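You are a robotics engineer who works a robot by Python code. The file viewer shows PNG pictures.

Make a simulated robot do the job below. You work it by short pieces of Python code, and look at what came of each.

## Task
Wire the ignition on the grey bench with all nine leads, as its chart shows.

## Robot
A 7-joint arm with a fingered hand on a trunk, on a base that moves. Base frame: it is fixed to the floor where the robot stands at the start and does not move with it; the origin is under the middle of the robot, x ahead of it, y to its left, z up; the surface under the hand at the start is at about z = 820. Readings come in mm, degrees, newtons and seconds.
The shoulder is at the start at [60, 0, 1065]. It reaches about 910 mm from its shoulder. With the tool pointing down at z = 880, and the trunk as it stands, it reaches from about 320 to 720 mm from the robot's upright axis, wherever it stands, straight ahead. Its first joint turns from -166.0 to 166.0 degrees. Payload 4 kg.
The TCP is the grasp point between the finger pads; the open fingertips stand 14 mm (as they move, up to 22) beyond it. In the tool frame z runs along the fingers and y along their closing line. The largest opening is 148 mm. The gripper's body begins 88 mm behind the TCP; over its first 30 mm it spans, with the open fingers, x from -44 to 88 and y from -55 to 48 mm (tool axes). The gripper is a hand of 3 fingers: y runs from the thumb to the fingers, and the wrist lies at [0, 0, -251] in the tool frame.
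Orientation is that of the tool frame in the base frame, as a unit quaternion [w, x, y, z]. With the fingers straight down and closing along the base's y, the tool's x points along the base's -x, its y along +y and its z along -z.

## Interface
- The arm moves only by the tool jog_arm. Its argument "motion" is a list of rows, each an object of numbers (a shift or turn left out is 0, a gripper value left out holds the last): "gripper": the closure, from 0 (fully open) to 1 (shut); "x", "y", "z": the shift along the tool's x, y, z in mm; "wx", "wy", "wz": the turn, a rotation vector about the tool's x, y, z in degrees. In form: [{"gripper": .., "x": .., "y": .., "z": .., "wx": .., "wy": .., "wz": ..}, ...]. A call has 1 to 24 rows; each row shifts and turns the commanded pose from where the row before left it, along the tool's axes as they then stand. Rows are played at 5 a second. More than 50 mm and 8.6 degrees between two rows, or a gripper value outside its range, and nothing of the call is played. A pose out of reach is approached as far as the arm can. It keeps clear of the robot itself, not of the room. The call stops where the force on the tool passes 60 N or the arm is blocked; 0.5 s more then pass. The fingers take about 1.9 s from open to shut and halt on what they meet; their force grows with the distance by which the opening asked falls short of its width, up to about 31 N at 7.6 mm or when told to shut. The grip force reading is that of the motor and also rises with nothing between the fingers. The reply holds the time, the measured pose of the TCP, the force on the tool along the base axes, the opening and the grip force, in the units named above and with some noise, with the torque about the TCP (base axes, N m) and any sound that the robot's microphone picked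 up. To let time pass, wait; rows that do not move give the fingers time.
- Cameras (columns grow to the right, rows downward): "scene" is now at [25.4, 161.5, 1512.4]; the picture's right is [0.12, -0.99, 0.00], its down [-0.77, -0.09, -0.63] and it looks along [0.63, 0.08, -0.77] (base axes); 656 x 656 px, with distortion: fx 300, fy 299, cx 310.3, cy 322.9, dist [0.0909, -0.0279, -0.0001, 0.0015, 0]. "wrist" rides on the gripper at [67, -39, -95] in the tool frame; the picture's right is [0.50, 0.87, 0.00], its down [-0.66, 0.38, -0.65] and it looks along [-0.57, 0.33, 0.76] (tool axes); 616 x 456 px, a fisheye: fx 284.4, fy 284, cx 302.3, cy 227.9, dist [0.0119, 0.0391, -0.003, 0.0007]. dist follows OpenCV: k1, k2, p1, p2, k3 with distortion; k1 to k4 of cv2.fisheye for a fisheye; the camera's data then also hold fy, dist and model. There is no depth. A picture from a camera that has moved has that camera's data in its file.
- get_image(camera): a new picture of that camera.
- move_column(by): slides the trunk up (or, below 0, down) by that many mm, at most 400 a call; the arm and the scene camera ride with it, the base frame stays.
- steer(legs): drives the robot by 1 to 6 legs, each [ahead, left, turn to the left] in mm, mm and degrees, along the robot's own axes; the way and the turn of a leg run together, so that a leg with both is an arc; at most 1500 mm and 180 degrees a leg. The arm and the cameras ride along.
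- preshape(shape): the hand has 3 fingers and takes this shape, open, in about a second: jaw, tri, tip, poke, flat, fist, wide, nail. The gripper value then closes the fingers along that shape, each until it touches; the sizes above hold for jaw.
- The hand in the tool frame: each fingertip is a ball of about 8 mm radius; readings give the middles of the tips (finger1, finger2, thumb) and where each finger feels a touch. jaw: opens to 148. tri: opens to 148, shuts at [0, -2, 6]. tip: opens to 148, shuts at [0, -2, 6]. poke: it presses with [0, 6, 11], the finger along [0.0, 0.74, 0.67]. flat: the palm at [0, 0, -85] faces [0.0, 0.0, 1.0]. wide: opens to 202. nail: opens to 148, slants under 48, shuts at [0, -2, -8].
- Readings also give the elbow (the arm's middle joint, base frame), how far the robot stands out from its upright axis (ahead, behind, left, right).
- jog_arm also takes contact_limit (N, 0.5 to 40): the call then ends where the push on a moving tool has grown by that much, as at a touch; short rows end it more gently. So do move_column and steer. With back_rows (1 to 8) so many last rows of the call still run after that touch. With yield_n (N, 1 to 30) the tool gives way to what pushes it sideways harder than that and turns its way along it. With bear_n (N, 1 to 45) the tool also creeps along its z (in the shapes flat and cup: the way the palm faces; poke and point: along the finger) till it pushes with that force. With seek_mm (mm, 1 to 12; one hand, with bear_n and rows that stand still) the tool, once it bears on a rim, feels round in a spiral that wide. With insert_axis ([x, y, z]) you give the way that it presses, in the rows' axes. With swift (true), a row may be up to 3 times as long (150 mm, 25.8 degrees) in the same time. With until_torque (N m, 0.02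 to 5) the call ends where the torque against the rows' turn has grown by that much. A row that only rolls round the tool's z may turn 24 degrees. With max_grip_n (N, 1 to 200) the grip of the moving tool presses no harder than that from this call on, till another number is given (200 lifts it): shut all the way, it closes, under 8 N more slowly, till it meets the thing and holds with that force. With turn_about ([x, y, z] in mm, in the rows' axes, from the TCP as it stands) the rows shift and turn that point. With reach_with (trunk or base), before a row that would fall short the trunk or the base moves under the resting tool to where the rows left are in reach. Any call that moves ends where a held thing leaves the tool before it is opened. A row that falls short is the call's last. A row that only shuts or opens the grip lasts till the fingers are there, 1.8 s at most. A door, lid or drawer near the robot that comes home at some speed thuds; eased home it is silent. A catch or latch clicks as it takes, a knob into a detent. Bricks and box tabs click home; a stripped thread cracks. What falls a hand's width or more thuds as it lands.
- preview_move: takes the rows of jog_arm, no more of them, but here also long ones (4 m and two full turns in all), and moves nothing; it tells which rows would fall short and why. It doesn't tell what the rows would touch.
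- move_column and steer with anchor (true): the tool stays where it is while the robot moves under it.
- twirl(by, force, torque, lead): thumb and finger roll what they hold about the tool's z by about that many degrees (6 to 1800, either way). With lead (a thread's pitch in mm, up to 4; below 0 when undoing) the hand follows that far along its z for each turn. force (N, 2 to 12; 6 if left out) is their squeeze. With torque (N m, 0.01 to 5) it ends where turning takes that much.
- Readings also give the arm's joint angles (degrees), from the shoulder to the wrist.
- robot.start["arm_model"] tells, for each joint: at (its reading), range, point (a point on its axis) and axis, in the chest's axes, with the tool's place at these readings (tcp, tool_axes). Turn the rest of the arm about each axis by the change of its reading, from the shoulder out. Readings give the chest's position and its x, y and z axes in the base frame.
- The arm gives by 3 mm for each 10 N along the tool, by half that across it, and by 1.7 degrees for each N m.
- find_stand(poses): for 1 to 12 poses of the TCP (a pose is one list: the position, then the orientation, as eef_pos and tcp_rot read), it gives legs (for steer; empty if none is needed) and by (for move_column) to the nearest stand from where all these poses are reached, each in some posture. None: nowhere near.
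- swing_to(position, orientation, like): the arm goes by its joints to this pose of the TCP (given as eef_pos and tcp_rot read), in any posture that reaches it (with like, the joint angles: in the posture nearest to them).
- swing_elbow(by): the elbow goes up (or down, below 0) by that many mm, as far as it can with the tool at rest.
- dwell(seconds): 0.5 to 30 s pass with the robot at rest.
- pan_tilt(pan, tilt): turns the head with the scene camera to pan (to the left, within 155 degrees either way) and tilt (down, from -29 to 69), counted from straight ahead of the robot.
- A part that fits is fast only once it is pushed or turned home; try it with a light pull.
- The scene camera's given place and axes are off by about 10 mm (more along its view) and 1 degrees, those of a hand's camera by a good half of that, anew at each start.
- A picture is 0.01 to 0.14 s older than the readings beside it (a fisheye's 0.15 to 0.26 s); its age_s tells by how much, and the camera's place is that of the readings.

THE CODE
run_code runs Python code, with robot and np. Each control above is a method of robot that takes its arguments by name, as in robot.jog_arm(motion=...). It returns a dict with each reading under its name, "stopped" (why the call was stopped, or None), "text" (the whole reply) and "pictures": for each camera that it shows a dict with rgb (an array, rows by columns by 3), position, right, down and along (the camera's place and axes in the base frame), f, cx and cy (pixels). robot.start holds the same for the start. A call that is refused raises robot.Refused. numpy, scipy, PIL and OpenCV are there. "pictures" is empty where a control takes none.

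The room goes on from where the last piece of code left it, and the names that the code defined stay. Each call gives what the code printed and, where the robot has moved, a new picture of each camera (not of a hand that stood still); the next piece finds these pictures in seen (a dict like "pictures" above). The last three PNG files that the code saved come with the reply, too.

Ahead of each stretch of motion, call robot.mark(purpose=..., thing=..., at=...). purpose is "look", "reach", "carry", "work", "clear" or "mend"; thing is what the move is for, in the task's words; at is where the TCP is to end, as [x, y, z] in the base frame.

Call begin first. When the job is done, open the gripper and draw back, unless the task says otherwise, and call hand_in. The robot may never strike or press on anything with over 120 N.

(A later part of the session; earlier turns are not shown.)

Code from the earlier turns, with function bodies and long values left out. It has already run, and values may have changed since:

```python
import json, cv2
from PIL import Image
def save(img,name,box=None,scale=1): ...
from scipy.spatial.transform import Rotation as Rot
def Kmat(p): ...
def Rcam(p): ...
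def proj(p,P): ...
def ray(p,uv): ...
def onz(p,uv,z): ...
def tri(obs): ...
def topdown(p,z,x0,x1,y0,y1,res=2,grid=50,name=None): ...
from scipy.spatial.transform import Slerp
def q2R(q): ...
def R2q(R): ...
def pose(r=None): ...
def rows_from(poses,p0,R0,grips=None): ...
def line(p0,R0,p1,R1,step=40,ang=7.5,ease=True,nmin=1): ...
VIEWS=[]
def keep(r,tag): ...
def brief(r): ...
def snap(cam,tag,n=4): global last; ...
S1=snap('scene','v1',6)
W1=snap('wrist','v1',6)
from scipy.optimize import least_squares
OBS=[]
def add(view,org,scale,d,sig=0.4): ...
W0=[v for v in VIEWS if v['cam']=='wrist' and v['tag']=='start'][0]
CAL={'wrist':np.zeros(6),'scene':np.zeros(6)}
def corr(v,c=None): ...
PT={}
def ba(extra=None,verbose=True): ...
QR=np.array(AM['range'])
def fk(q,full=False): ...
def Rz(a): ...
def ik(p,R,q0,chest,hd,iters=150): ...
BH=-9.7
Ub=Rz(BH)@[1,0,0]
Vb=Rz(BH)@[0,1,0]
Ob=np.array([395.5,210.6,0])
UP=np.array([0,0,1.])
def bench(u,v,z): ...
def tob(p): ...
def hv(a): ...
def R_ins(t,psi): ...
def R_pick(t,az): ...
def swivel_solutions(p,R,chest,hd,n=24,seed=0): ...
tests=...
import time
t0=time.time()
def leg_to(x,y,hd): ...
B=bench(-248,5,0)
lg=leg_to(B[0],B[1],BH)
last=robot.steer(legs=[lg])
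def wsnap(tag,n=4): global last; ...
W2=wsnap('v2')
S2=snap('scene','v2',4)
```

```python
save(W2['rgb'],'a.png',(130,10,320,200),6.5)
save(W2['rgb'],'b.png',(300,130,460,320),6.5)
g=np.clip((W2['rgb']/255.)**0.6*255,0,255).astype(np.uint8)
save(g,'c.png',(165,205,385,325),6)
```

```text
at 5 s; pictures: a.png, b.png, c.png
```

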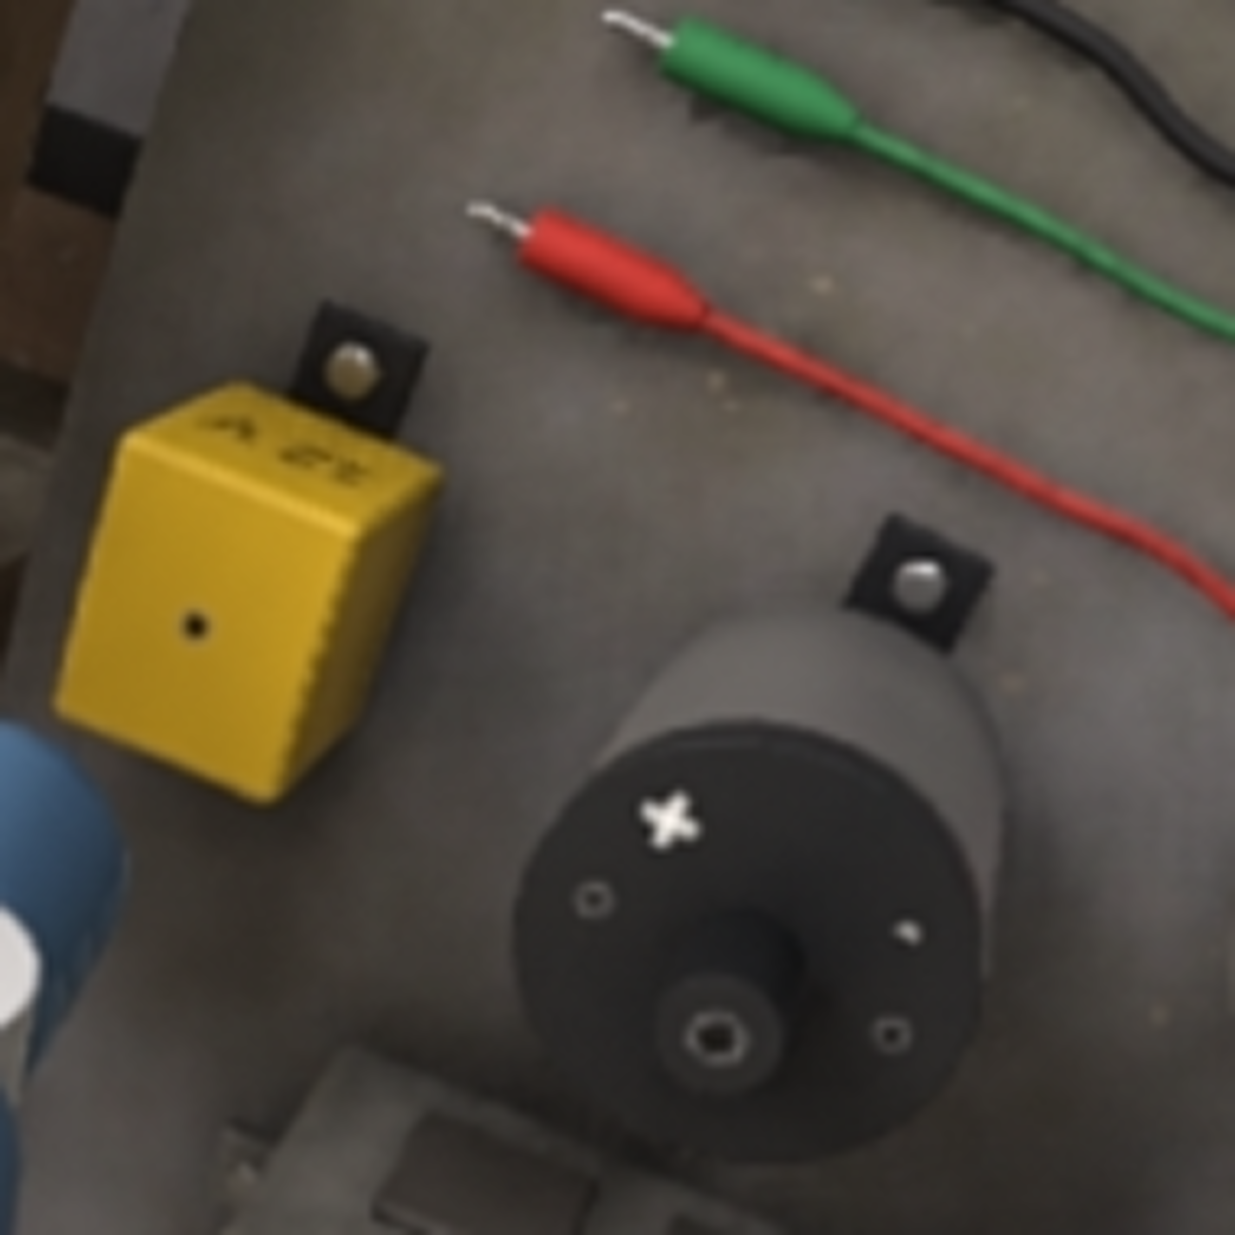

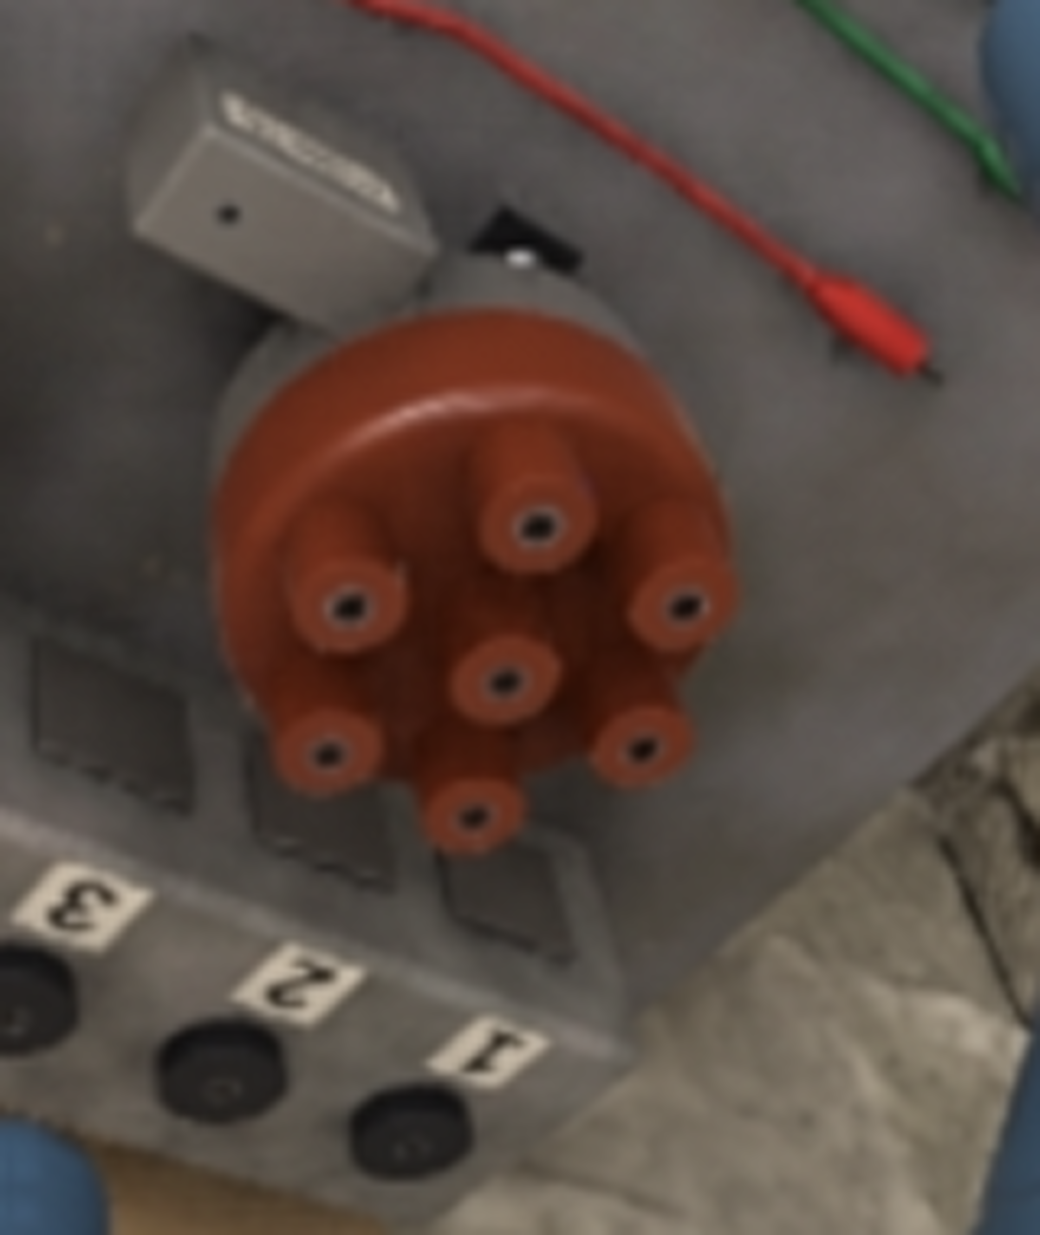

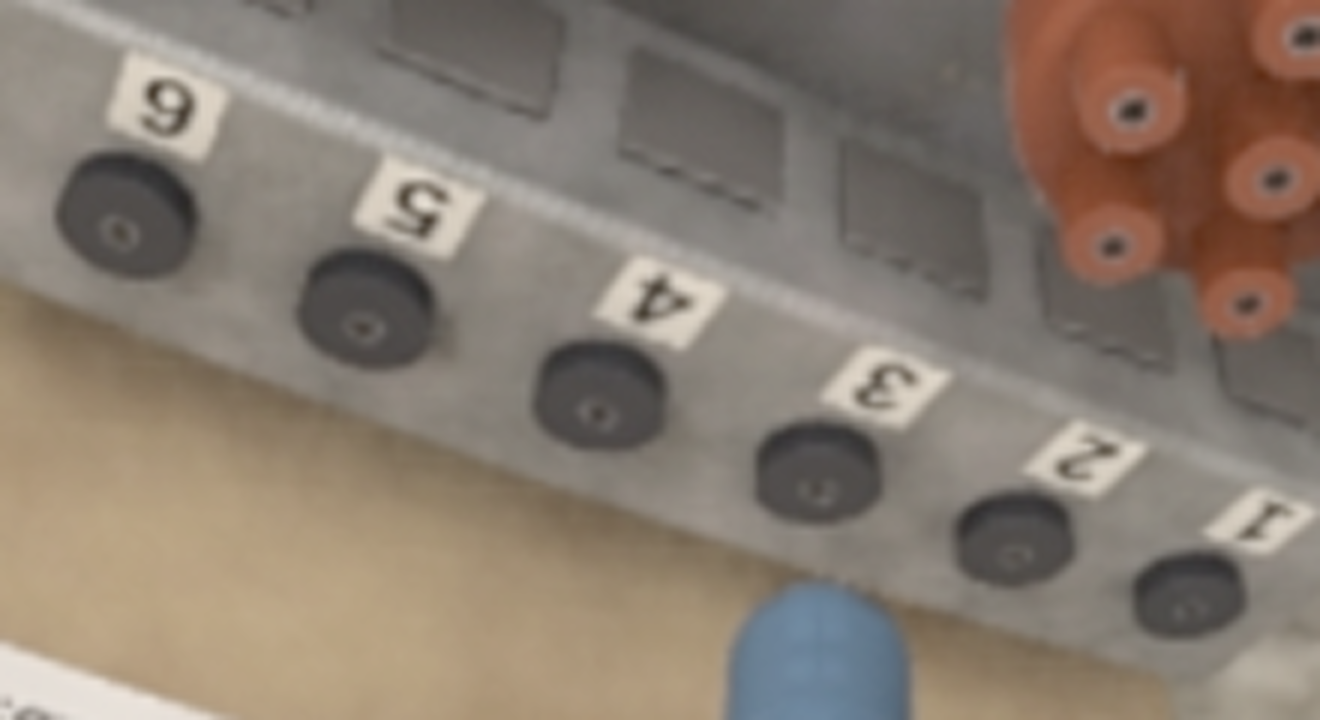

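```python
save(S2['rgb'],'a.png',(270,245,470,445),6.5)
im=W2['rgb'].copy();im=cv2.resize(im,None,fx=2.2,fy=2.2,interpolation=cv2.INTER_CUBIC)
def draw_ball(im,v,P,r,org,sc,col=(255,0,0)):
    d=P-v['position'];L=np.linalg.norm(d);d/=L;e1=np.cross(d,[0.3,0.5,0.8]);e1/=np.linalg.norm(e1);e2=np.cross(d,e1)
    a=np.linspace(0,2*np.pi,40);rr=r/np.sqrt(1-(r/L)**2)
    uv=(proj(v,P+rr*(np.outer(np.cos(a),e1)+np.outer(np.sin(a),e2)))-org+.5)*sc-.5
    cv2.polylines(im,[np.round(uv*8).astype(np.int32)],True,col,1,cv2.LINE_AA,3)
for tp in W2['tips']: draw_ball(im,corr(W2),W2['tcp']+W2['R']@tp,8,np.zeros(2),2.2)
Image.fromarray(im).save('b.png')
for v in (W0,W1,W2): print(v['R'].T@(v['position']-v['tcp']),(v['R'].T@Rcam(v)).round(4).ravel())
```

```text
[ 66.71 -40.09 -94.25] [ 0.5  -0.66 -0.56  0.87  0.38  0.33 -0.   -0.65  0.76]
[ 66.4 -40.2 -93.9] [ 0.5  -0.66 -0.56  0.87  0.38  0.33 -0.   -0.65  0.76]
[ 68.3  -38.67 -93.73] [ 0.5  -0.66 -0.56  0.86  0.38  0.33 -0.   -0.65  0.76]
at 5 s; pictures: a.png, b.png
```

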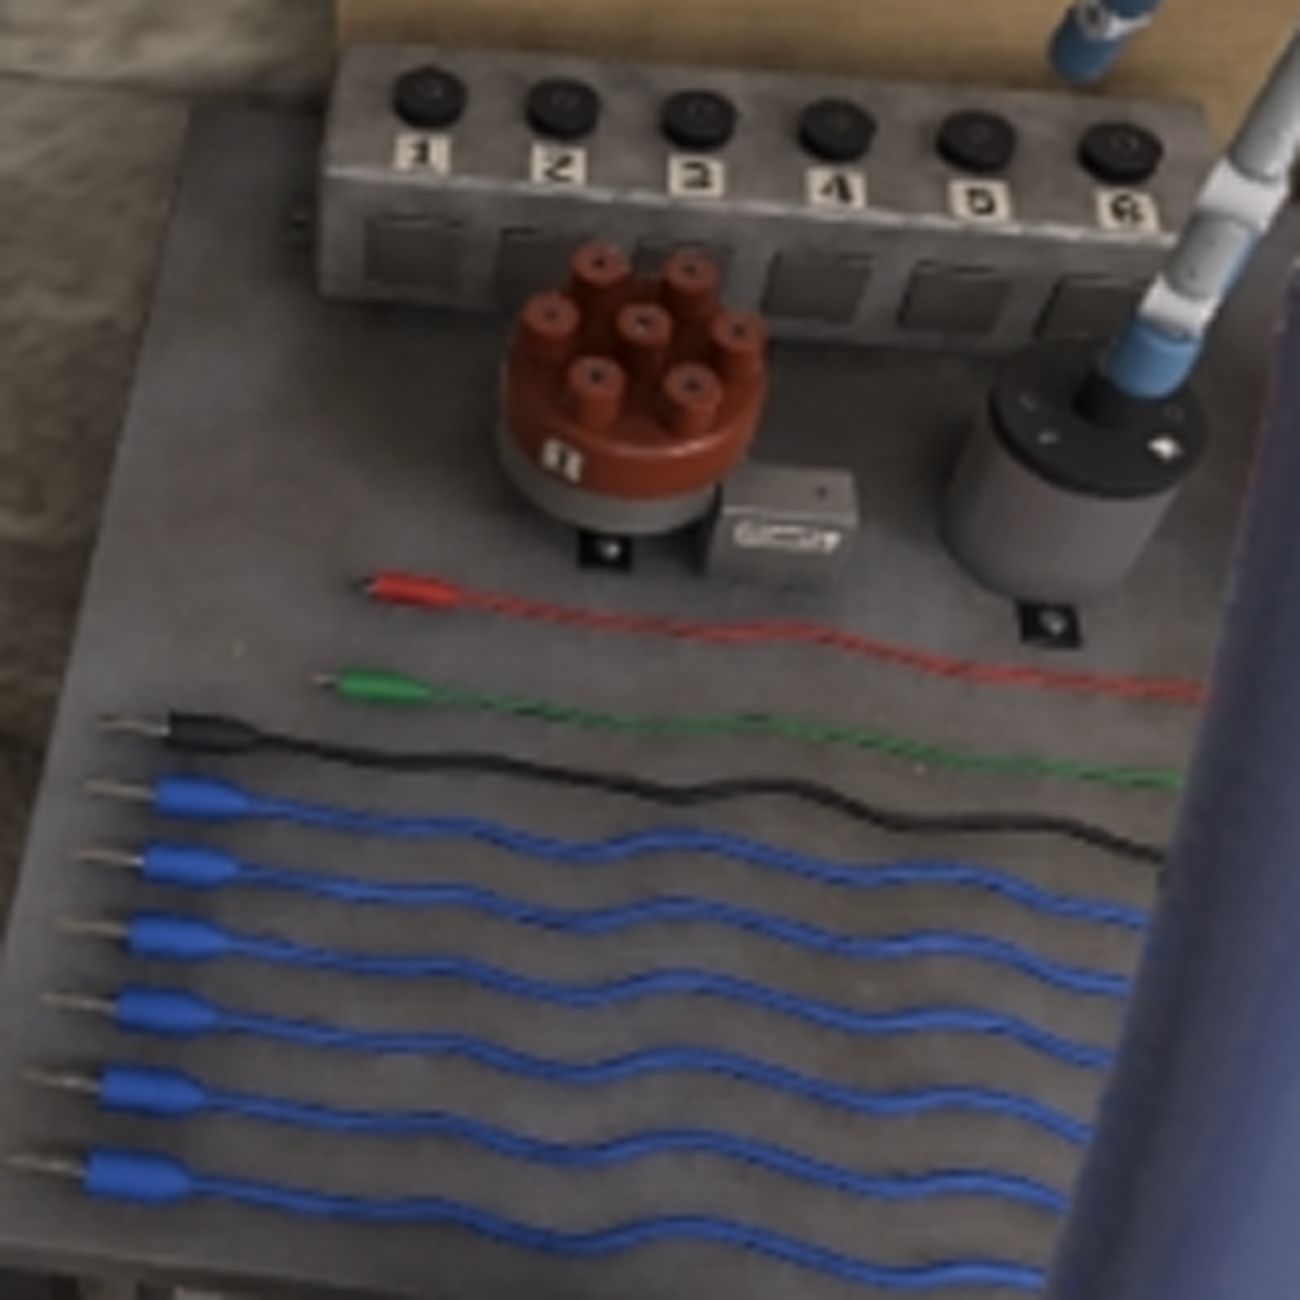

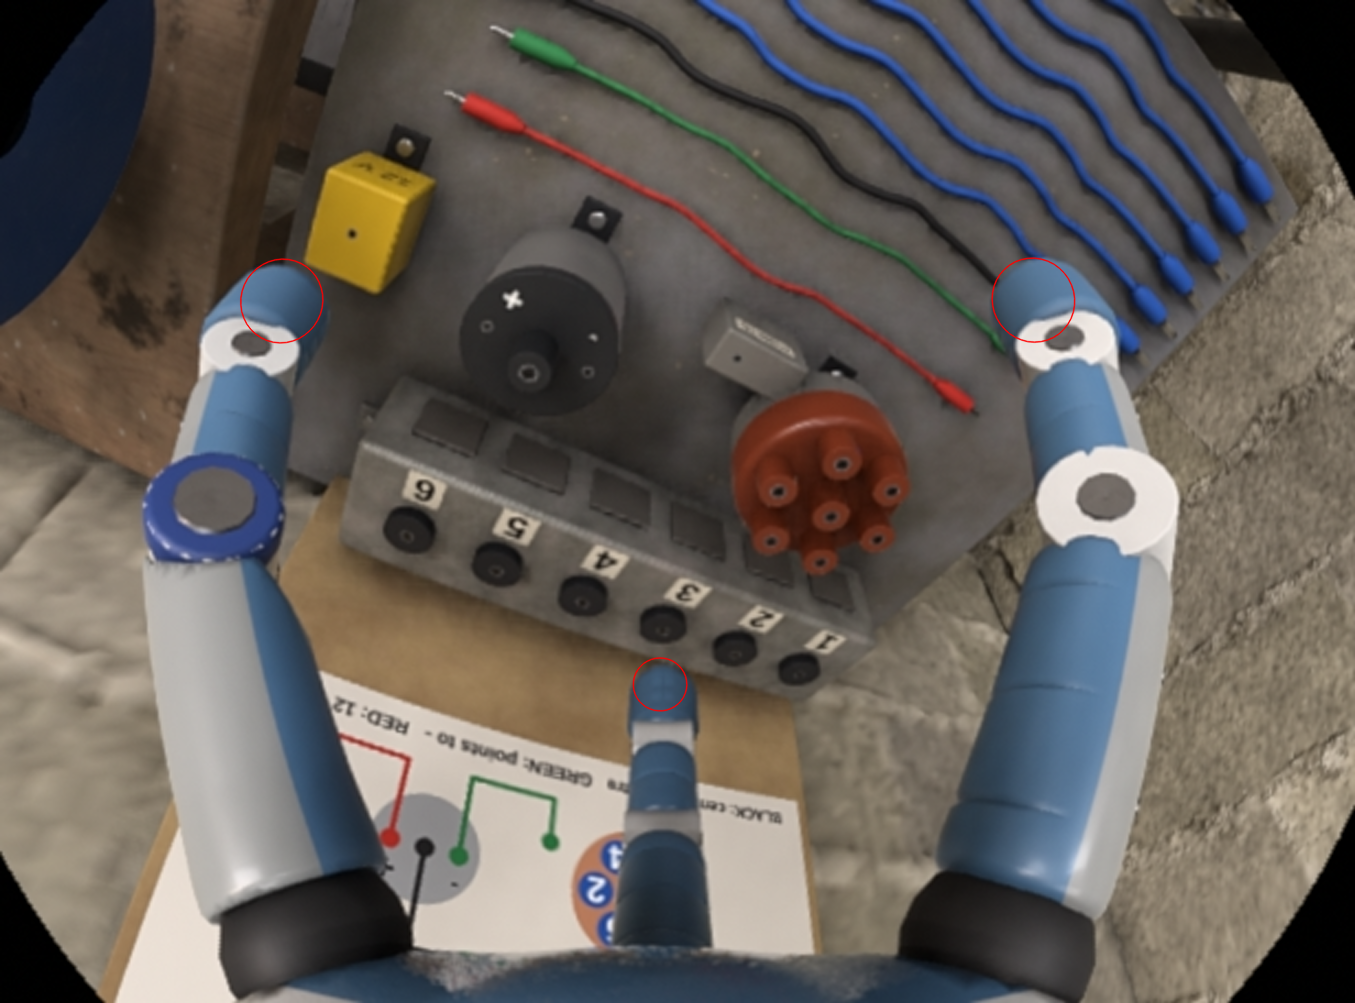

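```python
for i in range(4):
    p=robot.get_image(camera='wrist')['pictures']['wrist'];print(p['position'],np.round(p['right']*1e4),np.round(p['along']*1e4))
add(W2,(130,10),6.5,{'v12':(195,625),'s12':(352,369),'scoil':(919,583),'plus':(593,899),'minus':(891,1033),'coil':(716,1038),'tRr':(468,206),'tRg':(603,14)},0.3)
add(W2,(300,130),6.5,{'pts':(228,213),'c4':(538,526),'c1':(685,606),'c2':(349,606),'c0':(505,681),'c6':(328,754),'c3':(473,817),'c5':(642,748),'tLr':(942,381)},0.3)
add(W2,(165,205),6,{'z6':(119,232),'z5':(363,327),'z4':(596,412),'z3':(818,488),'z2':(1014,555),'z1':(1189,609)},0.3)
add(S2,(270,245),6.5,{'pts':(821,492),'c4':(692,385),'c1':(596,376),'c2':(739,331),'c0':(644,322),'c6':(690,270),'c3':(600,262),'c5':(550,315),'z1':(429,92),'z2':(563,102),'z3':(699,112),'z4':(837,123),'z5':(978,133),'z6':(1123,144),'scoil':(1052,623),'sdist':(608,550),'minus':(1027,402),'tLr':(349,584)})
ba()
for k in PT: print(k,tob(PT[k]))
```

```text
[ 577.1   50.8 1182.9] [-3460.  9382.     8.] [ 6126.  2267. -7572.]
[ 577.1   50.8 1182.9] [-3460.  9382.     8.] [ 6126.  2267. -7572.]
[ 577.1   50.8 1182.9] [-3460.  9382.     8.] [ 6126.  2267. -7572.]
[ 577.1   50.8 1182.9] [-3460.  9382.     8.] [ 6126.  2267. -7572.]
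cal {'wrist': array([ 7.65,  6.26,  1.09, -0.24, -0.3 ,  0.12]), 'scene': array([ 4.31,  5.1 , 10.13, -0.03,  0.24, -0.58])} sd [3.96 4.14 3.57 0.22 0.15 0.16] rms 0.49
c0 [770.2 228.3 926.3] [3.9 4.2 4.6] [np.float64(1.1), np.float64(0.6), np.float64(0.2), np.float64(0.7), np.float64(0.4)]
c1 [741.2 252.7 926.1] [3.9 4.3 4.6] [np.float64(1.3), np.float64(0.6), np.float64(0.2), np.float64(0.8), np.float64(0.5)]
c2 [764.1 190.8 926.3] [3.8 4.2 4.6] [np.float64(1.3), np.float64(0.4), np.float64(0.7), np.float64(0.8), np.float64(0.5)]
c3 [806.1 241.5 926.6] [3.9 4.3 4.6] [np.float64(1.0), np.float64(0.2), np.float64(0.7), np.float64(0.6), np.float64(0.5)]
c4 [734.6 215.  926.3] [3.8 4.2 4.5] [np.float64(1.2), np.float64(0.5), np.float64(0.2), np.float64(0.8), np.float64(0.4)]
c5 [777.1 266.2 925.8] [3.9 4.3 4.6] [np.float64(1.1), np.float64(0.4), np.float64(0.6), np.float64(0.6), np.float64(0.4)]
c6 [799.6 204.  926.7] [3.9 4.2 4.6] [np.float64(1.0), np.float64(0.5), np.float64(0.4), np.float64(0.6), np.float64(0.3)]
coil [735.2  46.4 931.1] [3.6 4.  4.5] [np.float64(1.1), np.float64(1.0), np.float64(0.6)]
minus [739.6  74.1 906. ] [3.7 4.  4.5] [np.float64(1.1), np.float64(0.4), np.float64(0.6), np.float64(0.6)]
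plus [730.7  18.4 905.6] [3.6 4.  4.5] [np.float64(1.3), np.float64(1.1), np.float64(0.7)]
pts [722.5 153.2 870.4] [3.8 4.2 4.5] [np.float64(1.1), np.float64(0.6), np.float64(0.3), np.float64(0.7), np.float64(0.4)]
s12 [673.2 -66.5 824.4] [3.6 3.9 4.5] [np.float64(1.1), np.float64(0.9), np.float64(0.4), np.float64(0.6)]
scoil [685.6  54.1 823.5] [3.7 4.1 4.5] [np.float64(1.2), np.float64(0.4), np.float64(0.2), np.float64(0.8), np.float64(0.6)]
sdist [730.1 234.6 824.8] [4.  4.3 4.7] [np.float64(1.0), np.float64(0.7), np.float64(0.4), np.float64(0.4)]
tLr [714.8 350.3 828.1] [4.  4.5 4.9] [np.float64(0.6), np.float64(0.7)]
tR3 [435.7 -65.3 825.6] [3.6 4.  4.6] [np.float64(0.9), np.float64(0.7)]
tR4 [465.6 -70.5 825.4] [3.6 4.  4.6] [np.float64(0.9), np.float64(0.5)]
tR5 [495.  -75.3 827.3] [3.6 4.  4.7] [np.float64(0.9), np.float64(0.5)]
tR6 [525.  -80.2 827.4] [3.6 4.  4.7] [np.float64(1.0), np.float64(0.8)]
tRg [595.8 -33.2 826.6] [3.7 4.  4.5] [np.float64(0.4), np.float64(0.6), np.float64(1.0), np.float64(0.5)]
tRk [555.7 -85.7 826.1] [3.7 3.9 4.8] [np.float64(1.0), np.float64(0.8)]
tRr [636.2 -49.  827.1] [3.7 3.9 4.6] [np.float64(0.1), np.float64(0.7), np.float64(0.6), np.float64(0.4)]
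v12 [714.8 -72.9 871.2] [3.6 3.9 4.5] [np.float64(1.3), np.float64(0.4), np.float64(0.3), np.float64(0.8)]
z1 [936.4 300.4 914.5] [4.3 4.5 4.9] [np.float64(0.9), np.float64(0.3), np.float64(0.5), np.float64(0.6), np.float64(0.4)]
z2 [926.2 239.  914.9] [4.2 4.3 4.8] [np.float64(1.0), np.float64(0.5), np.float64(0.3), np.float64(0.7), np.float64(0.5)]
z3 [915.1 177.9 915. ] [4.1 4.2 4.8] [np.float64(0.9), np.float64(0.4), np.float64(0.5), np.float64(0.6), np.float64(0.6)]
z4 [906.4 116.  914.4] [4.5 4.2 5. ] [np.float64(0.6), np.float64(0.6), np.float64(0.5)]
z5 [896.1  54.8 914.7] [4.  4.1 4.7] [np.float64(1.1), np.float64(0.7), np.float64(0.6), np.float64(0.7)]
z6 [885.3  -7.1 914.9] [3.9 4.  4.7] [np.float64(1.0), np.float64(0.8), np.float64(0.5), np.float64(0.6)]
c0 [366.36  80.61 926.34]
c1 [333.64  99.77 926.06]
c2 [366.65  42.54 926.25]
c3 [399.51  99.68 926.55]
c4 [333.55  61.51 926.29]
c5 [366.81 119.1  925.79]
c6 [399.44  61.6  926.69]
coil [ 362.48 -104.65  931.06]
minus [362.16 -76.6  905.97]
plus [ 362.8  -133.    905.62]
pts [332.    -1.53 870.44]
s12 [ 320.43 -226.31  824.36]
scoil [ 312.32 -105.4   823.48]
sdist [325.73  80.06 824.77]
tR3 [  86.06 -265.14  825.65]
tR4 [ 116.48 -265.22  825.44]
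tR5 [ 146.28 -265.05  827.34]
tR6 [ 176.63 -264.79  827.41]
tRg [ 238.53 -206.53  826.6 ]
tRk [ 207.79 -265.11  826.07]
tRr [ 281.02 -215.29  827.06]
v12 [ 362.51 -225.68  871.23]
z1 [518.01 179.63 914.47]
z2 [518.31 117.44 914.89]
z3 [517.64  55.33 914.99]
z5 [519.72 -69.21 914.71]
z6 [ 519.51 -132.05  914.88]
z4 [519.5   -7.14 914.37]
tLr [291.18 191.47 828.12]
at 5 s; pictures: none, as the robot has not moved
```

```python
for v in VIEWS: v['epoch']=0 if v['tag'] in('start','v1') else 1
EPOCH=1
MOUNT_PRIOR=(np.array([1.0,0.5,-1.0]),np.array([1.,1.,2.]))
EP={}
def corr(v,c=None,ep=None):
    c=CAL[v['cam']] if c is None else c
    R=Rcam(v);q=dict(v);pos=v['position']+R@c[:3];R2=R@Rot.from_rotvec(np.radians(c[3:])).as_matrix()
    ep=EP.get(v.get('epoch',EPOCH)) if ep is None else ep
    if ep is not None:
        A=Rot.from_rotvec(np.radians(ep[3:])).as_matrix();o=np.array([700,150,900.]);pos=A@(pos-o)+o+ep[:3];R2=A@R2
    q['position']=pos;q['right'],q['down'],q['along']=R2.T;return q
def ba(verbose=None):
    from scipy.sparse import lil_matrix
    names=sorted({o[1] for o in OBS if sum(x[1]==o[1] for x in OBS)>1})
    X0=[PT[n] if n in PT else tri([(corr(o[0]),o[2]) for o in OBS if o[1]==n])[0] for n in names]
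    vs=[]
    for o in OBS:
        if not any(o[0] is v for v in vs): vs.append(o[0])
    eps=sorted({v.get('epoch',EPOCH) for v in vs}-{EPOCH});ne=6*len(eps)
    idx=[[(names.index(o[1]),o[2],o[3]) for o in OBS if o[0] is v and o[1] in names] for v in vs]
    def f(x):
        cal={'wrist':x[:6],'scene':x[6:12]};E=x[12:12+ne].reshape(-1,6);dv=x[12+ne:12+ne+6*len(vs)].reshape(-1,6);X=x[12+ne+6*len(vs):].reshape(-1,3)
        r=[(x[:3]-MOUNT_PRIOR[0])/MOUNT_PRIOR[1],x[3:6]/.5,x[6:9]/8,x[9:12]/.8,(E/[5,5,1,.1,.1,.4]).ravel(),(dv[:,:3]/.4).ravel(),(dv[:,3:]/.06).ravel()]
        for v,ii,d in zip(vs,idx,dv):
            if not ii: continue
            e=v.get('epoch',EPOCH);q=corr(v,cal[v['cam']]+d,E[eps.index(e)] if e in eps else np.zeros(6))
            r.append(((proj(q,X[[i[0] for i in ii]])-np.array([i[1] for i in ii]))/np.array([i[2] for i in ii])[:,None]).ravel())
        return np.concatenate(r)
    x0=np.r_[CAL['wrist'],CAL['scene'],np.ravel([EP.get(e,np.zeros(6)) for e in eps]),np.zeros(6*len(vs)),np.ravel(X0)]
    so=least_squares(f,x0,loss='soft_l1',f_scale=2.5,x_scale='jac')
    CAL['wrist']=so.x[:6];CAL['scene']=so.x[6:12];X=so.x[12+ne+6*len(vs):].reshape(-1,3)
    EP.clear();EP.update({e:so.x[12+6*i:18+6*i] for i,e in enumerate(eps)})
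    sd=np.sqrt(np.diag(np.linalg.inv(so.jac.T@so.jac)))
    for n,p in zip(names,X): PT[n]=p
    print('cal',{k:np.round(v,2) for k,v in CAL.items()},'sd',np.round(sd[:6],2),'rms',np.sqrt(np.mean(so.fun**2)).round(2),'EP',EP)
    print('dv',[(v['tag'],np.round(d,2).tolist()) for v,d in zip(vs,so.x[12+ne:12+ne+6*len(vs)].reshape(-1,6))][-3:])
    for i,n in enumerate(names):
        if verbose is True or (verbose and n in verbose): print(n,np.round(PT[n],1),'b',np.round(tob(PT[n])[:2],1),'sd',np.round(sd[12+ne+6*len(vs)+3*i:][:3],1),[float(np.round(np.linalg.norm(proj(corr(o[0]),PT[n])-o[2]),1)) for o in OBS if o[1]==n])
CAL['wrist'][:3]=MOUNT_PRIOR[0]
ba(True)
def benchview(v,z,u0,u1,v0,v1,res=5,grid=10,name=None,gamma=1):
    us=u1-np.arange(int((u1-u0)*res))/res;vs=v1-np.arange(int((v1-v0)*res))/res
    V,U=np.meshgrid(vs,us);uv=proj(corr(v),Ob+U[...,None]*Ub+V[...,None]*Vb+z*UP).astype(np.float32)
    im=cv2.remap(v['rgb'],uv[...,0],uv[...,1],cv2.INTER_CUBIC)
    if gamma!=1: im=((im/255.)**gamma*255).astype(np.uint8)
    if grid:
        ov=im.copy()
        for x in np.arange(np.ceil(u0/grid)*grid,u1,grid):
            r=int(round((u1-x)*res));cv2.line(ov,(0,r),(im.shape[1],r),(255,255,0),1)
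        for y in np.arange(np.ceil(v0/grid)*grid,v1,grid):
            c=int(round((v1-y)*res));cv2.line(ov,(c,0),(c,im.shape[0]),(255,255,0),1)
        im=cv2.addWeighted(im,0.75,ov,0.25,0)
        for x in np.arange(np.ceil(u0/grid)*grid,u1,grid): cv2.putText(im,str(int(x)),(2,int((u1-x)*res)-2),0,0.42,(255,255,0),1)
        for y in np.arange(np.ceil(v0/grid)*grid,v1,grid): cv2.putText(im,str(int(y)),(int((v1-y)*res)+2,12),0,0.42,(255,255,0),1)
    if name: Image.fromarray(im).save(name)
    return im
zt=PT['tRr'][2]
a=benchview(W2,zt,220,320,-240,-130,6);b=benchview(W2,zt,220,320,110,220,6)
Image.fromarray(np.hstack([b,a])).save('a.png')
benchview(W1,zt+2,70,230,-290,-170,7,name='b.png');
```

```text
cal {'wrist': array([ 1.13,  0.66, -1.32, -0.2 , -0.37,  0.2 ]), 'scene': array([ 8.36,  7.81,  8.81, -0.09,  0.47, -0.49])} sd [1.   1.   1.96 0.28 0.15 0.14] rms 0.45 EP {0: array([-3.53,  1.08,  0.48,  0.03, -0.08,  0.06])}
dv [('start', [0.04, 0.01, -0.05, -0.02, -0.01, 0.02]), ('v2', [-0.19, -0.07, -0.03, 0.04, -0.04, 0.01]), ('v2', [-0.2, 0.02, 0.05, -0.01, -0.09, -0.01])]
c0 [767.5 220.8 923.2] b [365.   72.8] sd [2.2 1.6 2.4] [0.4, 0.7, 0.2, 0.4, 0.5]
c1 [738.4 245.4 922.9] b [332.2  92.1] sd [2.2 1.6 2.3] [0.6, 0.8, 0.2, 0.5, 0.6]
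c2 [761.3 183.1 923.1] b [365.2  34.5] sd [2.2 1.5 2.3] [0.5, 0.6, 0.3, 0.4, 0.6]
c3 [803.5 234.  923.4] b [398.3  91.9] sd [2.3 1.6 2.5] [0.3, 0.4, 0.4, 0.3, 0.7]
c4 [731.8 207.5 923.1] b [332.   53.6] sd [2.2 1.5 2.3] [0.4, 0.7, 0.2, 0.5, 0.5]
c5 [774.5 258.9 922.6] b [365.5 111.5] sd [2.3 1.6 2.5] [0.4, 0.6, 0.2, 0.3, 0.6]
c6 [796.9 196.3 923.6] b [398.1  53.6] sd [2.3 1.6 2.5] [0.3, 0.6, 0.1, 0.3, 0.5]
coil [731.9  38.1 928.1] b [ 360.7 -113.3] sd [2.2 1.5 2.2] [0.4, 1.2, 0.3]
minus [736.4  65.9 902.9] b [360.4 -85.2] sd [2.2 1.5 2.3] [0.3, 0.6, 0.4, 0.6]
plus [727.4  10.  902.6] b [ 360.9 -141.8] sd [2.2 1.5 2.3] [0.6, 1.2, 0.4]
pts [719.4 145.4 867.1] b [330.3  -9.7] sd [2.3 1.6 2.3] [0.4, 0.8, 0.2, 0.4, 0.5]
s12 [669.5 -75.1 820.9] b [ 318.2 -235.5] sd [2.4 1.7 2.3] [0.5, 1.0, 0.4, 0.5]
scoil [682.1  45.9 820. ] b [ 310.3 -114.1] sd [2.4 1.6 2.2] [0.5, 0.5, 0.2, 0.6, 0.8]
sdist [727.2 227.2 821.1] b [324.2  72.2] sd [2.6 1.7 2.6] [0.3, 0.7, 0.4, 0.6]
tLr [711.8 343.2 824.9] b [289.5 184. ] sd [2.7 2.  2.8] [0.4, 0.7]
tR3 [430.8 -73.5 822.7] b [  82.6 -274.1] sd [2.4 1.8 2.6] [0.4, 0.3]
tR4 [460.8 -78.8 822.5] b [ 113.1 -274.2] sd [2.4 1.8 2.6] [0.3, 0.1]
tR5 [490.3 -83.7 824.4] b [ 143.  -274.1] sd [2.4 1.8 2.6] [0.3, 0.0]
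tR6 [520.4 -88.6 824.4] b [ 173.5 -273.9] sd [2.4 1.8 2.6] [0.5, 0.3]
tRg [591.8 -41.6 823.1] b [ 236.  -215.5] sd [2.3 1.6 2.3] [0.6, 0.2, 0.5, 0.3]
tRk [551.2 -94.3 823. ] b [ 204.8 -274.3] sd [2.5 1.8 2.7] [0.5, 0.3]
tRr [632.4 -57.5 823.6] b [ 278.7 -224.4] sd [2.4 1.7 2.3] [0.2, 0.5, 0.7, 0.3]
v12 [711.3 -81.7 868. ] b [ 360.5 -234.9] sd [2.3 1.6 2.2] [0.6, 0.6, 0.3, 0.6]
z1 [934.3 292.8 911.4] b [517.2 171.8] sd [2.8 1.9 3.1] [0.3, 0.4, 0.5, 0.4, 0.6]
z2 [924.  231.2 911.8] b [517.4 109.4] sd [2.7 1.8 2.9] [0.4, 0.6, 0.3, 0.4, 0.7]
z3 [912.6 169.9 912. ] b [516.6  47. ] sd [2.7 1.7 2.8] [0.3, 0.5, 0.4, 0.4, 0.8]
z4 [903.5 107.7 911.6] b [518.1 -15.8] sd [3.2 1.7 3.1] [0.7, 0.4, 0.7]
z5 [893.3  46.3 911.8] b [518.3 -78.1] sd [2.7 1.7 2.7] [0.5, 0.8, 0.5, 0.8]
z6 [882.4 -15.8 912. ] b [ 518.1 -141.1] sd [2.7 1.7 2.6] [0.3, 0.9, 0.5, 0.8]
at 5 s; pictures: a.png, b.png
```

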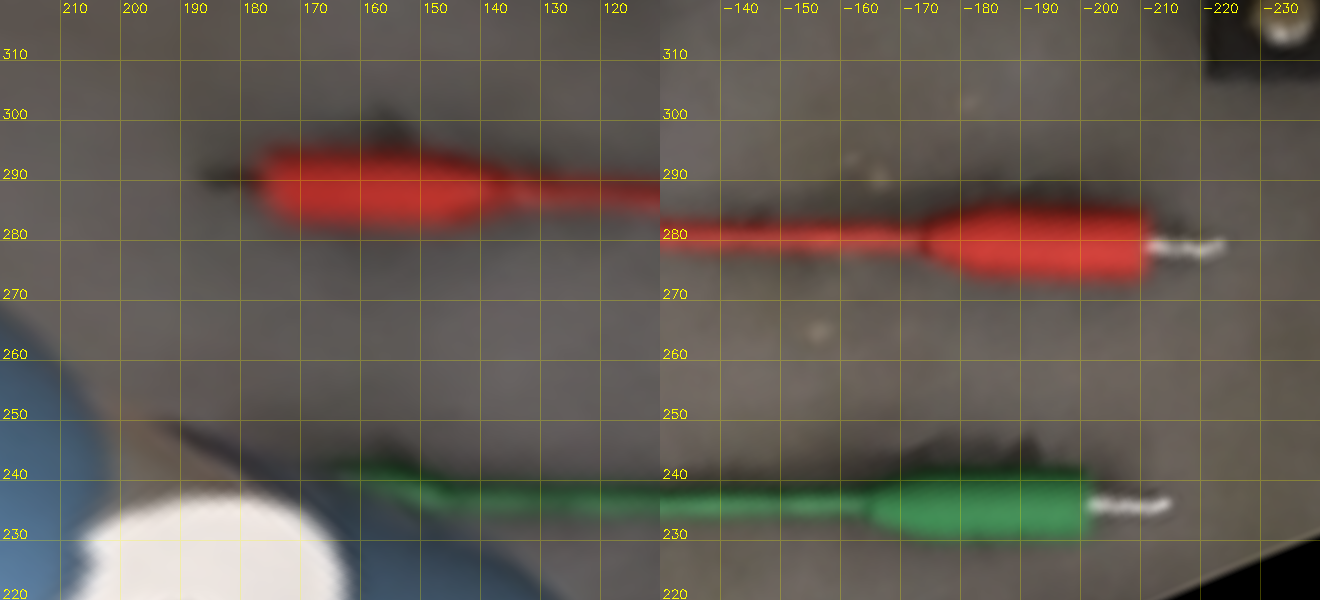

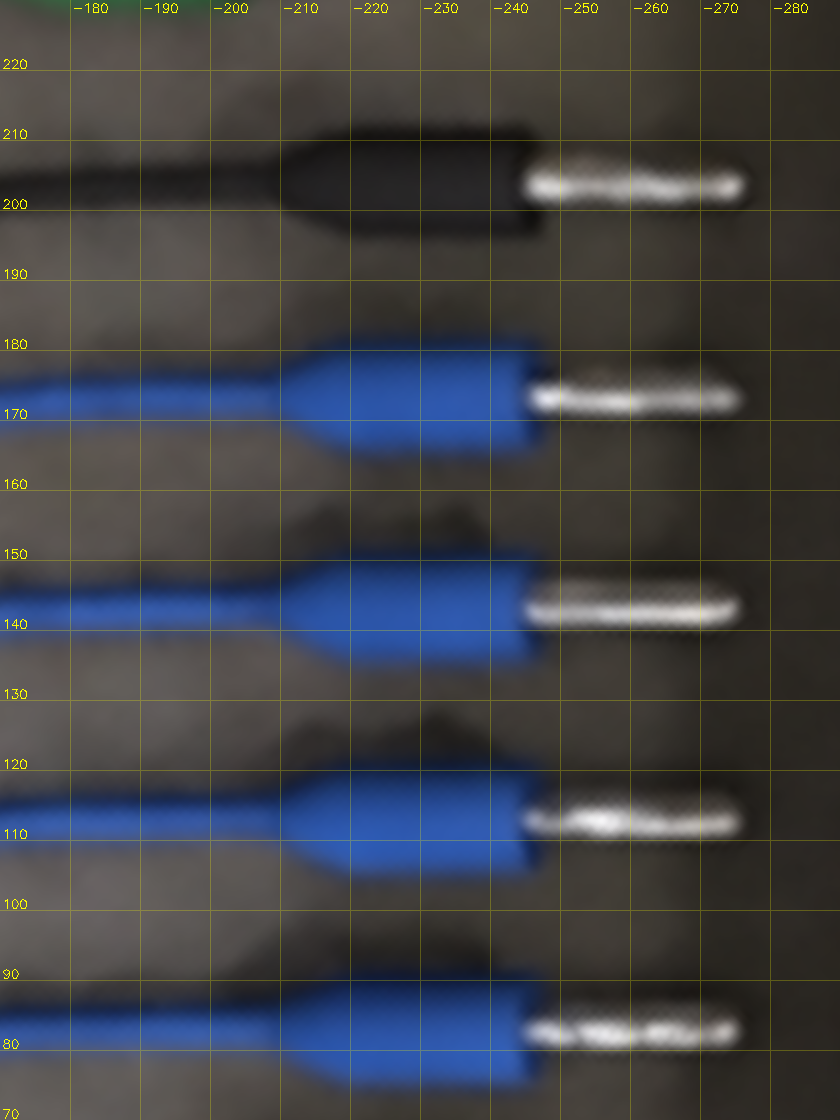

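```python
ZT=817.
ETOP={'T':np.array([0,-1.,0]),'F1':np.array([.866,.5,0]),'F2':np.array([-.866,.5,0])}
PHI={'T':0,'F1':-120,'F2':120}
def Rpick(t,az,top): return R_pick(t,az)@Rz(PHI[top])
def Rins(t,psi,top): return R_ins(t,psi)@Rz(PHI[top])
def pairmid(r,top): return -0.5*r*ETOP[top]+[0,0,6]
def g_of_r(r): return 1-(r-8)/74
def hand_spheres(r):
    S=[]
    for e in ETOP.values():
        for z,rr,rad in ((6,r,8),(-4,r+1,10),(-15,r+3,10),(-28,r+8,11),(-42,r+14,13),(-58,(r+14+38)/2,12),(-74,38,12),(-90,38,15)):
            S.append(np.r_[e*rr+[0,0,z],rad])
    for z in (-115,-140): S.append([0,0,z,50])
    for z in (-170,-200,-230,-251): S.append([0,0,z,48])
    S.append([72,-41,-102,21]);S.append([55,-32,-115,14])
    return np.array(S)
def sd_cyl(B,c,r,top):
    d=np.stack([np.hypot(B[:,0]-c[0],B[:,1]-c[1])-r,B[:,2]-top],1);return np.linalg.norm(np.maximum(d,0),axis=1)+np.minimum(d.max(1),0)
def sd_box(B,u0,u1,v0,v1,top):
    d=np.stack([np.maximum(u0-B[:,0],B[:,0]-u1),np.maximum(v0-B[:,1],B[:,1]-v1),B[:,2]-top],1);return np.linalg.norm(np.maximum(d,0),axis=1)+np.minimum(d.max(1),0)
PLUGGED=[]
def scene_sd(P,skip=()):
    B=np.stack([(P-Ob)@Ub,(P-Ob)@Vb,P[:,2]],1);D={}
    D['table']=sd_box(B,0,610,-292,292,ZT);D['dist']=sd_cyl(B,tob(PT['c0']),53,899);D['coilb']=sd_cyl(B,tob(PT['coil']),43,903)
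    for k in ('c0','c1','c2','c3','c4','c5','c6','coil'): D['tw'+k]=sd_cyl(B,tob(PT[k]),10,PT[k][2])
    for k in range(1,7): D['well%d'%k]=sd_cyl(B,tob(PT['z%d'%k]),16,PT['z%d'%k][2])
    D['ptsb']=sd_box(B,316,346,-24,34,867);D['v12b']=sd_box(B,332,388,-259,-211,868);D['block']=sd_box(B,476,558,-182,212,903)
    D['board']=sd_box(B,578,700,-200,230,1400);D['grinder']=sd_box(B,150,600,-700,-335,1080)
    for k in PLUGGED: D['pl'+k]=sd_cyl(B,tob(PT[k]),6 if k in('plus','minus','pts','v12') else 8,PT[k][2]+36)
    return {k:v for k,v in D.items() if k not in skip}
def clearance(poses,r,skip=(),n=3):
    S=hand_spheres(r);best={}
    for i,(p,R) in enumerate(poses):
        for k,d in scene_sd(S[:,:3]@R.T+p,skip).items():
            d=d-S[:,3];j=d.argmin()
            if k not in best or d[j]<best[k][0]: best[k]=(round(float(d[j]),1),i,int(j))
    return sorted(best.items(),key=lambda x:x[1][0])[:n]
MS=[(v['R'].T@(v['position']-v['tcp']),v['R'].T@Rcam(v)) for v in (W0,W1,W2)]
def mount():
    return np.mean([m[0] for m in MS],0),Rot.from_matrix([m[1] for m in MS]).mean().as_matrix()
def tpose(v=None):
    v=robot.get_image(camera='wrist')['pictures']['wrist'] if v is None else v
    m,M=mount();R=Rcam(v)@M.T;return v['position']-R@m,R
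def spline(keys,step=42,ang=7.6,ease=(True,True)):
    # smooth path through key poses
    from scipy.interpolate import PchipInterpolator
    from scipy.spatial.transform import RotationSpline
    P=np.array([k[0] for k in keys]);Rs=Rot.from_matrix([k[1] for k in keys])
    d=np.maximum(np.linalg.norm(np.diff(P,axis=0),axis=1)/step,np.degrees((Rs[:-1].inv()*Rs[1:]).magnitude())/ang)
    T=np.r_[0,np.cumsum(np.maximum(d,1e-3))];tt=np.linspace(0,T[-1],600)
    PP=PchipInterpolator(T,P)(tt);RR=Slerp(T,Rs)(tt)
    c=np.r_[0,np.cumsum(np.maximum(np.linalg.norm(np.diff(PP,axis=0),axis=1)/step,np.degrees((RR[:-1].inv()*RR[1:]).magnitude())/ang)+1e-9)]
    ne=int(ease[0])+int(ease[1]);n=max(1,int(np.ceil(c[-1]-0.5*ne)))
    w=np.r_[[.5]*int(ease[0]),np.ones(n),[.5]*int(ease[1])];u=np.interp(np.cumsum(w)/w.sum()*c[-1],c,tt)
    return list(zip(PchipInterpolator(T,P)(u),Slerp(T,Rs)(np.clip(u,0,T[-1])).as_matrix()))
def qpath(poses,q=None):
    q=np.array(last['joint angles']) if q is None else q;out=[]
    for p,R in poses:
        q,e=ik(p,R,q,np.array(last['chest position']),last['robot x, y, heading'][2],40);out.append(np.r_[q,e])
    return np.array(out)
def preview(poses,p0,R0):
    ps=poses if len(poses)<=24 else [poses[int(round(i))] for i in np.linspace(0,len(poses)-1,24)]
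    print(robot.preview_move(motion=rows_from(ps,p0,R0))['text'])
top='F1';Rg=Rpick(42,BH+90-22,top);G=bench(288.7,153.5,ZT+8);pg=G-Rg@pairmid(16.2,top)
p0,R0=tpose();print(p0,pg)
hov=pg+[0,0,45]
path=spline([(p0,R0),(bench(235,120,1000),Slerp([0,1],Rot.from_matrix([R0,Rg]))(0.8).as_matrix()),(hov,Rg)])
print(len(path),clearance(path,30),clearance([(pg,Rg)],23));print(qpath(path+[(pg,Rg)])[::3].round());preview(path+[(pg,Rg)],p0,R0)
```

```text
[ 650.03   78.27 1088.91] [706.99 314.97 834.88]
14 [('dist', (-3.0, 13, 20)), ('twc1', (2.2, 13, 20)), ('twc4', (21.5, 13, 23))] [('table', (-2.3, 0, 0)), ('dist', (3.2, 0, 20)), ('twc1', (8.3, 0, 20))]
[[ -11.   21.  -30.   83.   12.   80. -106.    0.]
 [ -16.   19.  -29.   90.   22.   79.  -85.    0.]
 [ -19.   16.  -29.  101.   34.   71.  -69.    0.]
 [ -19.   16.  -27.  115.   50.   59.  -63.    0.]
 [ -15.   32.  -20.  116.   77.   50.  -74.    0.]]
every row is in reach
fingertips at the last pose, as now bent (base frame): [[741.0, 370.0, 885.0], [753.0, 255.0, 803.0], [633.0, 330.0, 803.0]]
at 5 s; pictures: scene, wrist
```

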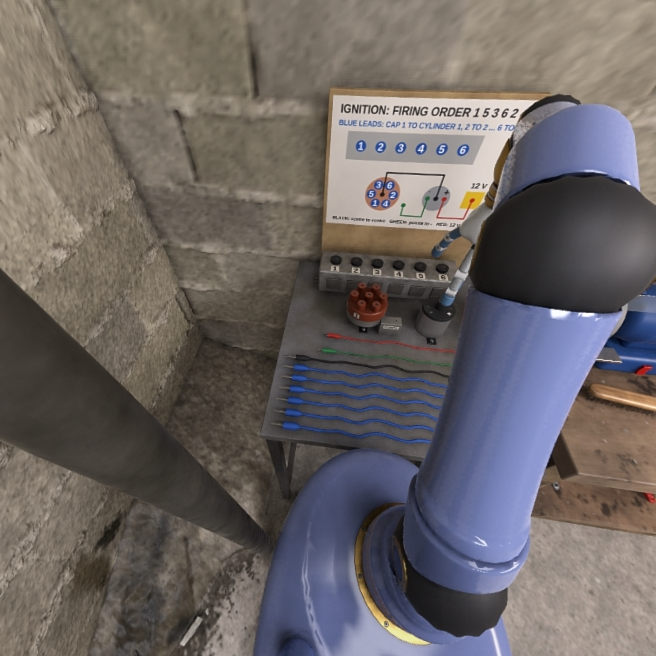

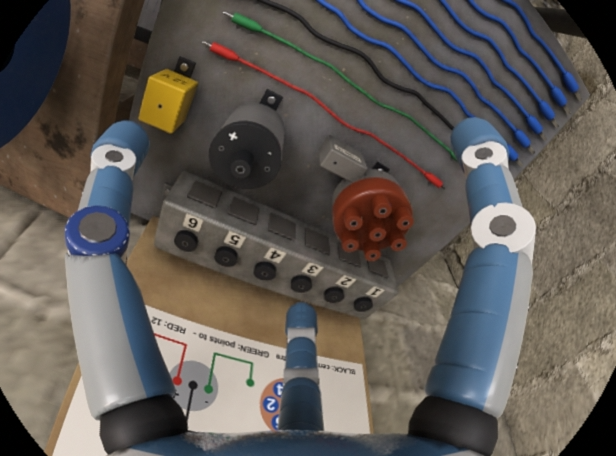

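```python
CMD=None
def run(poses,grips=None,p0=None,R0=None,hold=0,quiet=False,**kw):
    global last,CMD
    if p0 is None: p0,R0=CMD if CMD is not None else tpose()
    rows=rows_from(poses,p0,R0,grips)+[{}]*hold
    rows=[r if r else {'x':0.} for r in rows]
    for i in range(0,len(rows),24):
        last=robot.jog_arm(motion=rows[i:i+24],**kw)
        if last['stopped']: break
    CMD=poses[-1] if not last['stopped'] and not ({'bear_n','yield_n','seek_mm'}&set(kw)) else None
    if not quiet: report(poses[-1])
    return last
def report(tg=None):
    p,R=tpose();known={'stopped','text','clock','eef_pos','tcp_rot','force','moment','gripper_width','finger_force','shape','fingertips','joint angles','elbow','trunk travel left (down, up)','robot x, y, heading','stands out','chest position','chest axes','head pan, tilt','pictures',"joints allow a turn about the tool's z of"}
    print('t',last['clock'],'stop',last['stopped'],'p',p.round(1),'F',last['force'],'M',last['moment'],'w',last['gripper_width'],'ff',last['finger_force'],'tips',last['fingertips'],'q',np.round(last['joint angles']).astype(int).tolist(),{k:v for k,v in last.items() if k not in known})
    if tg is not None: print('   err',(p-tg[0]).round(1),Rot.from_matrix(R@tg[1].T).as_rotvec(degrees=True).round(2))
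def wsnap(tag,n=3):
    v=snap('wrist',tag,n);v['epoch']=EPOCH;v['tips']=np.array(last['fingertips'])
    pr,Rr=pose();MS.append((Rr.T@(v['position']-pr),Rr.T@Rcam(v)))
    v['tcp'],v['R']=tpose(v);return v
def ssnap(tag,n=3):
    v=snap('scene',tag,n);v['epoch']=EPOCH;return v
hov=pg+[0,0,40]-12*Ub+12*Vb
path=spline([(p0,R0),(bench(225,135,990),Slerp([0,1],Rot.from_matrix([R0,Rg]))(0.8).as_matrix()),(hov,Rg)])
print(clearance(path,23))
robot.mark(purpose='reach',thing='red lead, left plug',at=list(pg))
n=len(path);run(path,[min(0.8,0.8*(i+1)/(n-5)) for i in range(n)],p0,R0)
W3=wsnap('v3');S3=ssnap('v3')
save(W3['rgb'],'a.png',None,2.2);save(S3['rgb'],'b.png',(280,200,480,400),6)
```

```text
[('dist', (19.5, 13, 20)), ('twc1', (24.5, 13, 20)), ('twc4', (36.5, 13, 23))]
t 8.1 stop None p [698.7 328.7 874.5] F [-0.4, -0.7, 0.2] M [0.03, -0.05, -0.04] w 29.5 ff 0.2 tips [[19.7, 11.3, 5.6], [-20.5, 11.2, 6.3], [0.3, -22.6, 6.1]] q [-15, 35, -17, 118, 83, 48, -77] {}
   err [ 1.5 -0.1 -0.4] [-0.12  0.33  0.12]
at 8 s; pictures: scene, wrist, a.png, b.png
```

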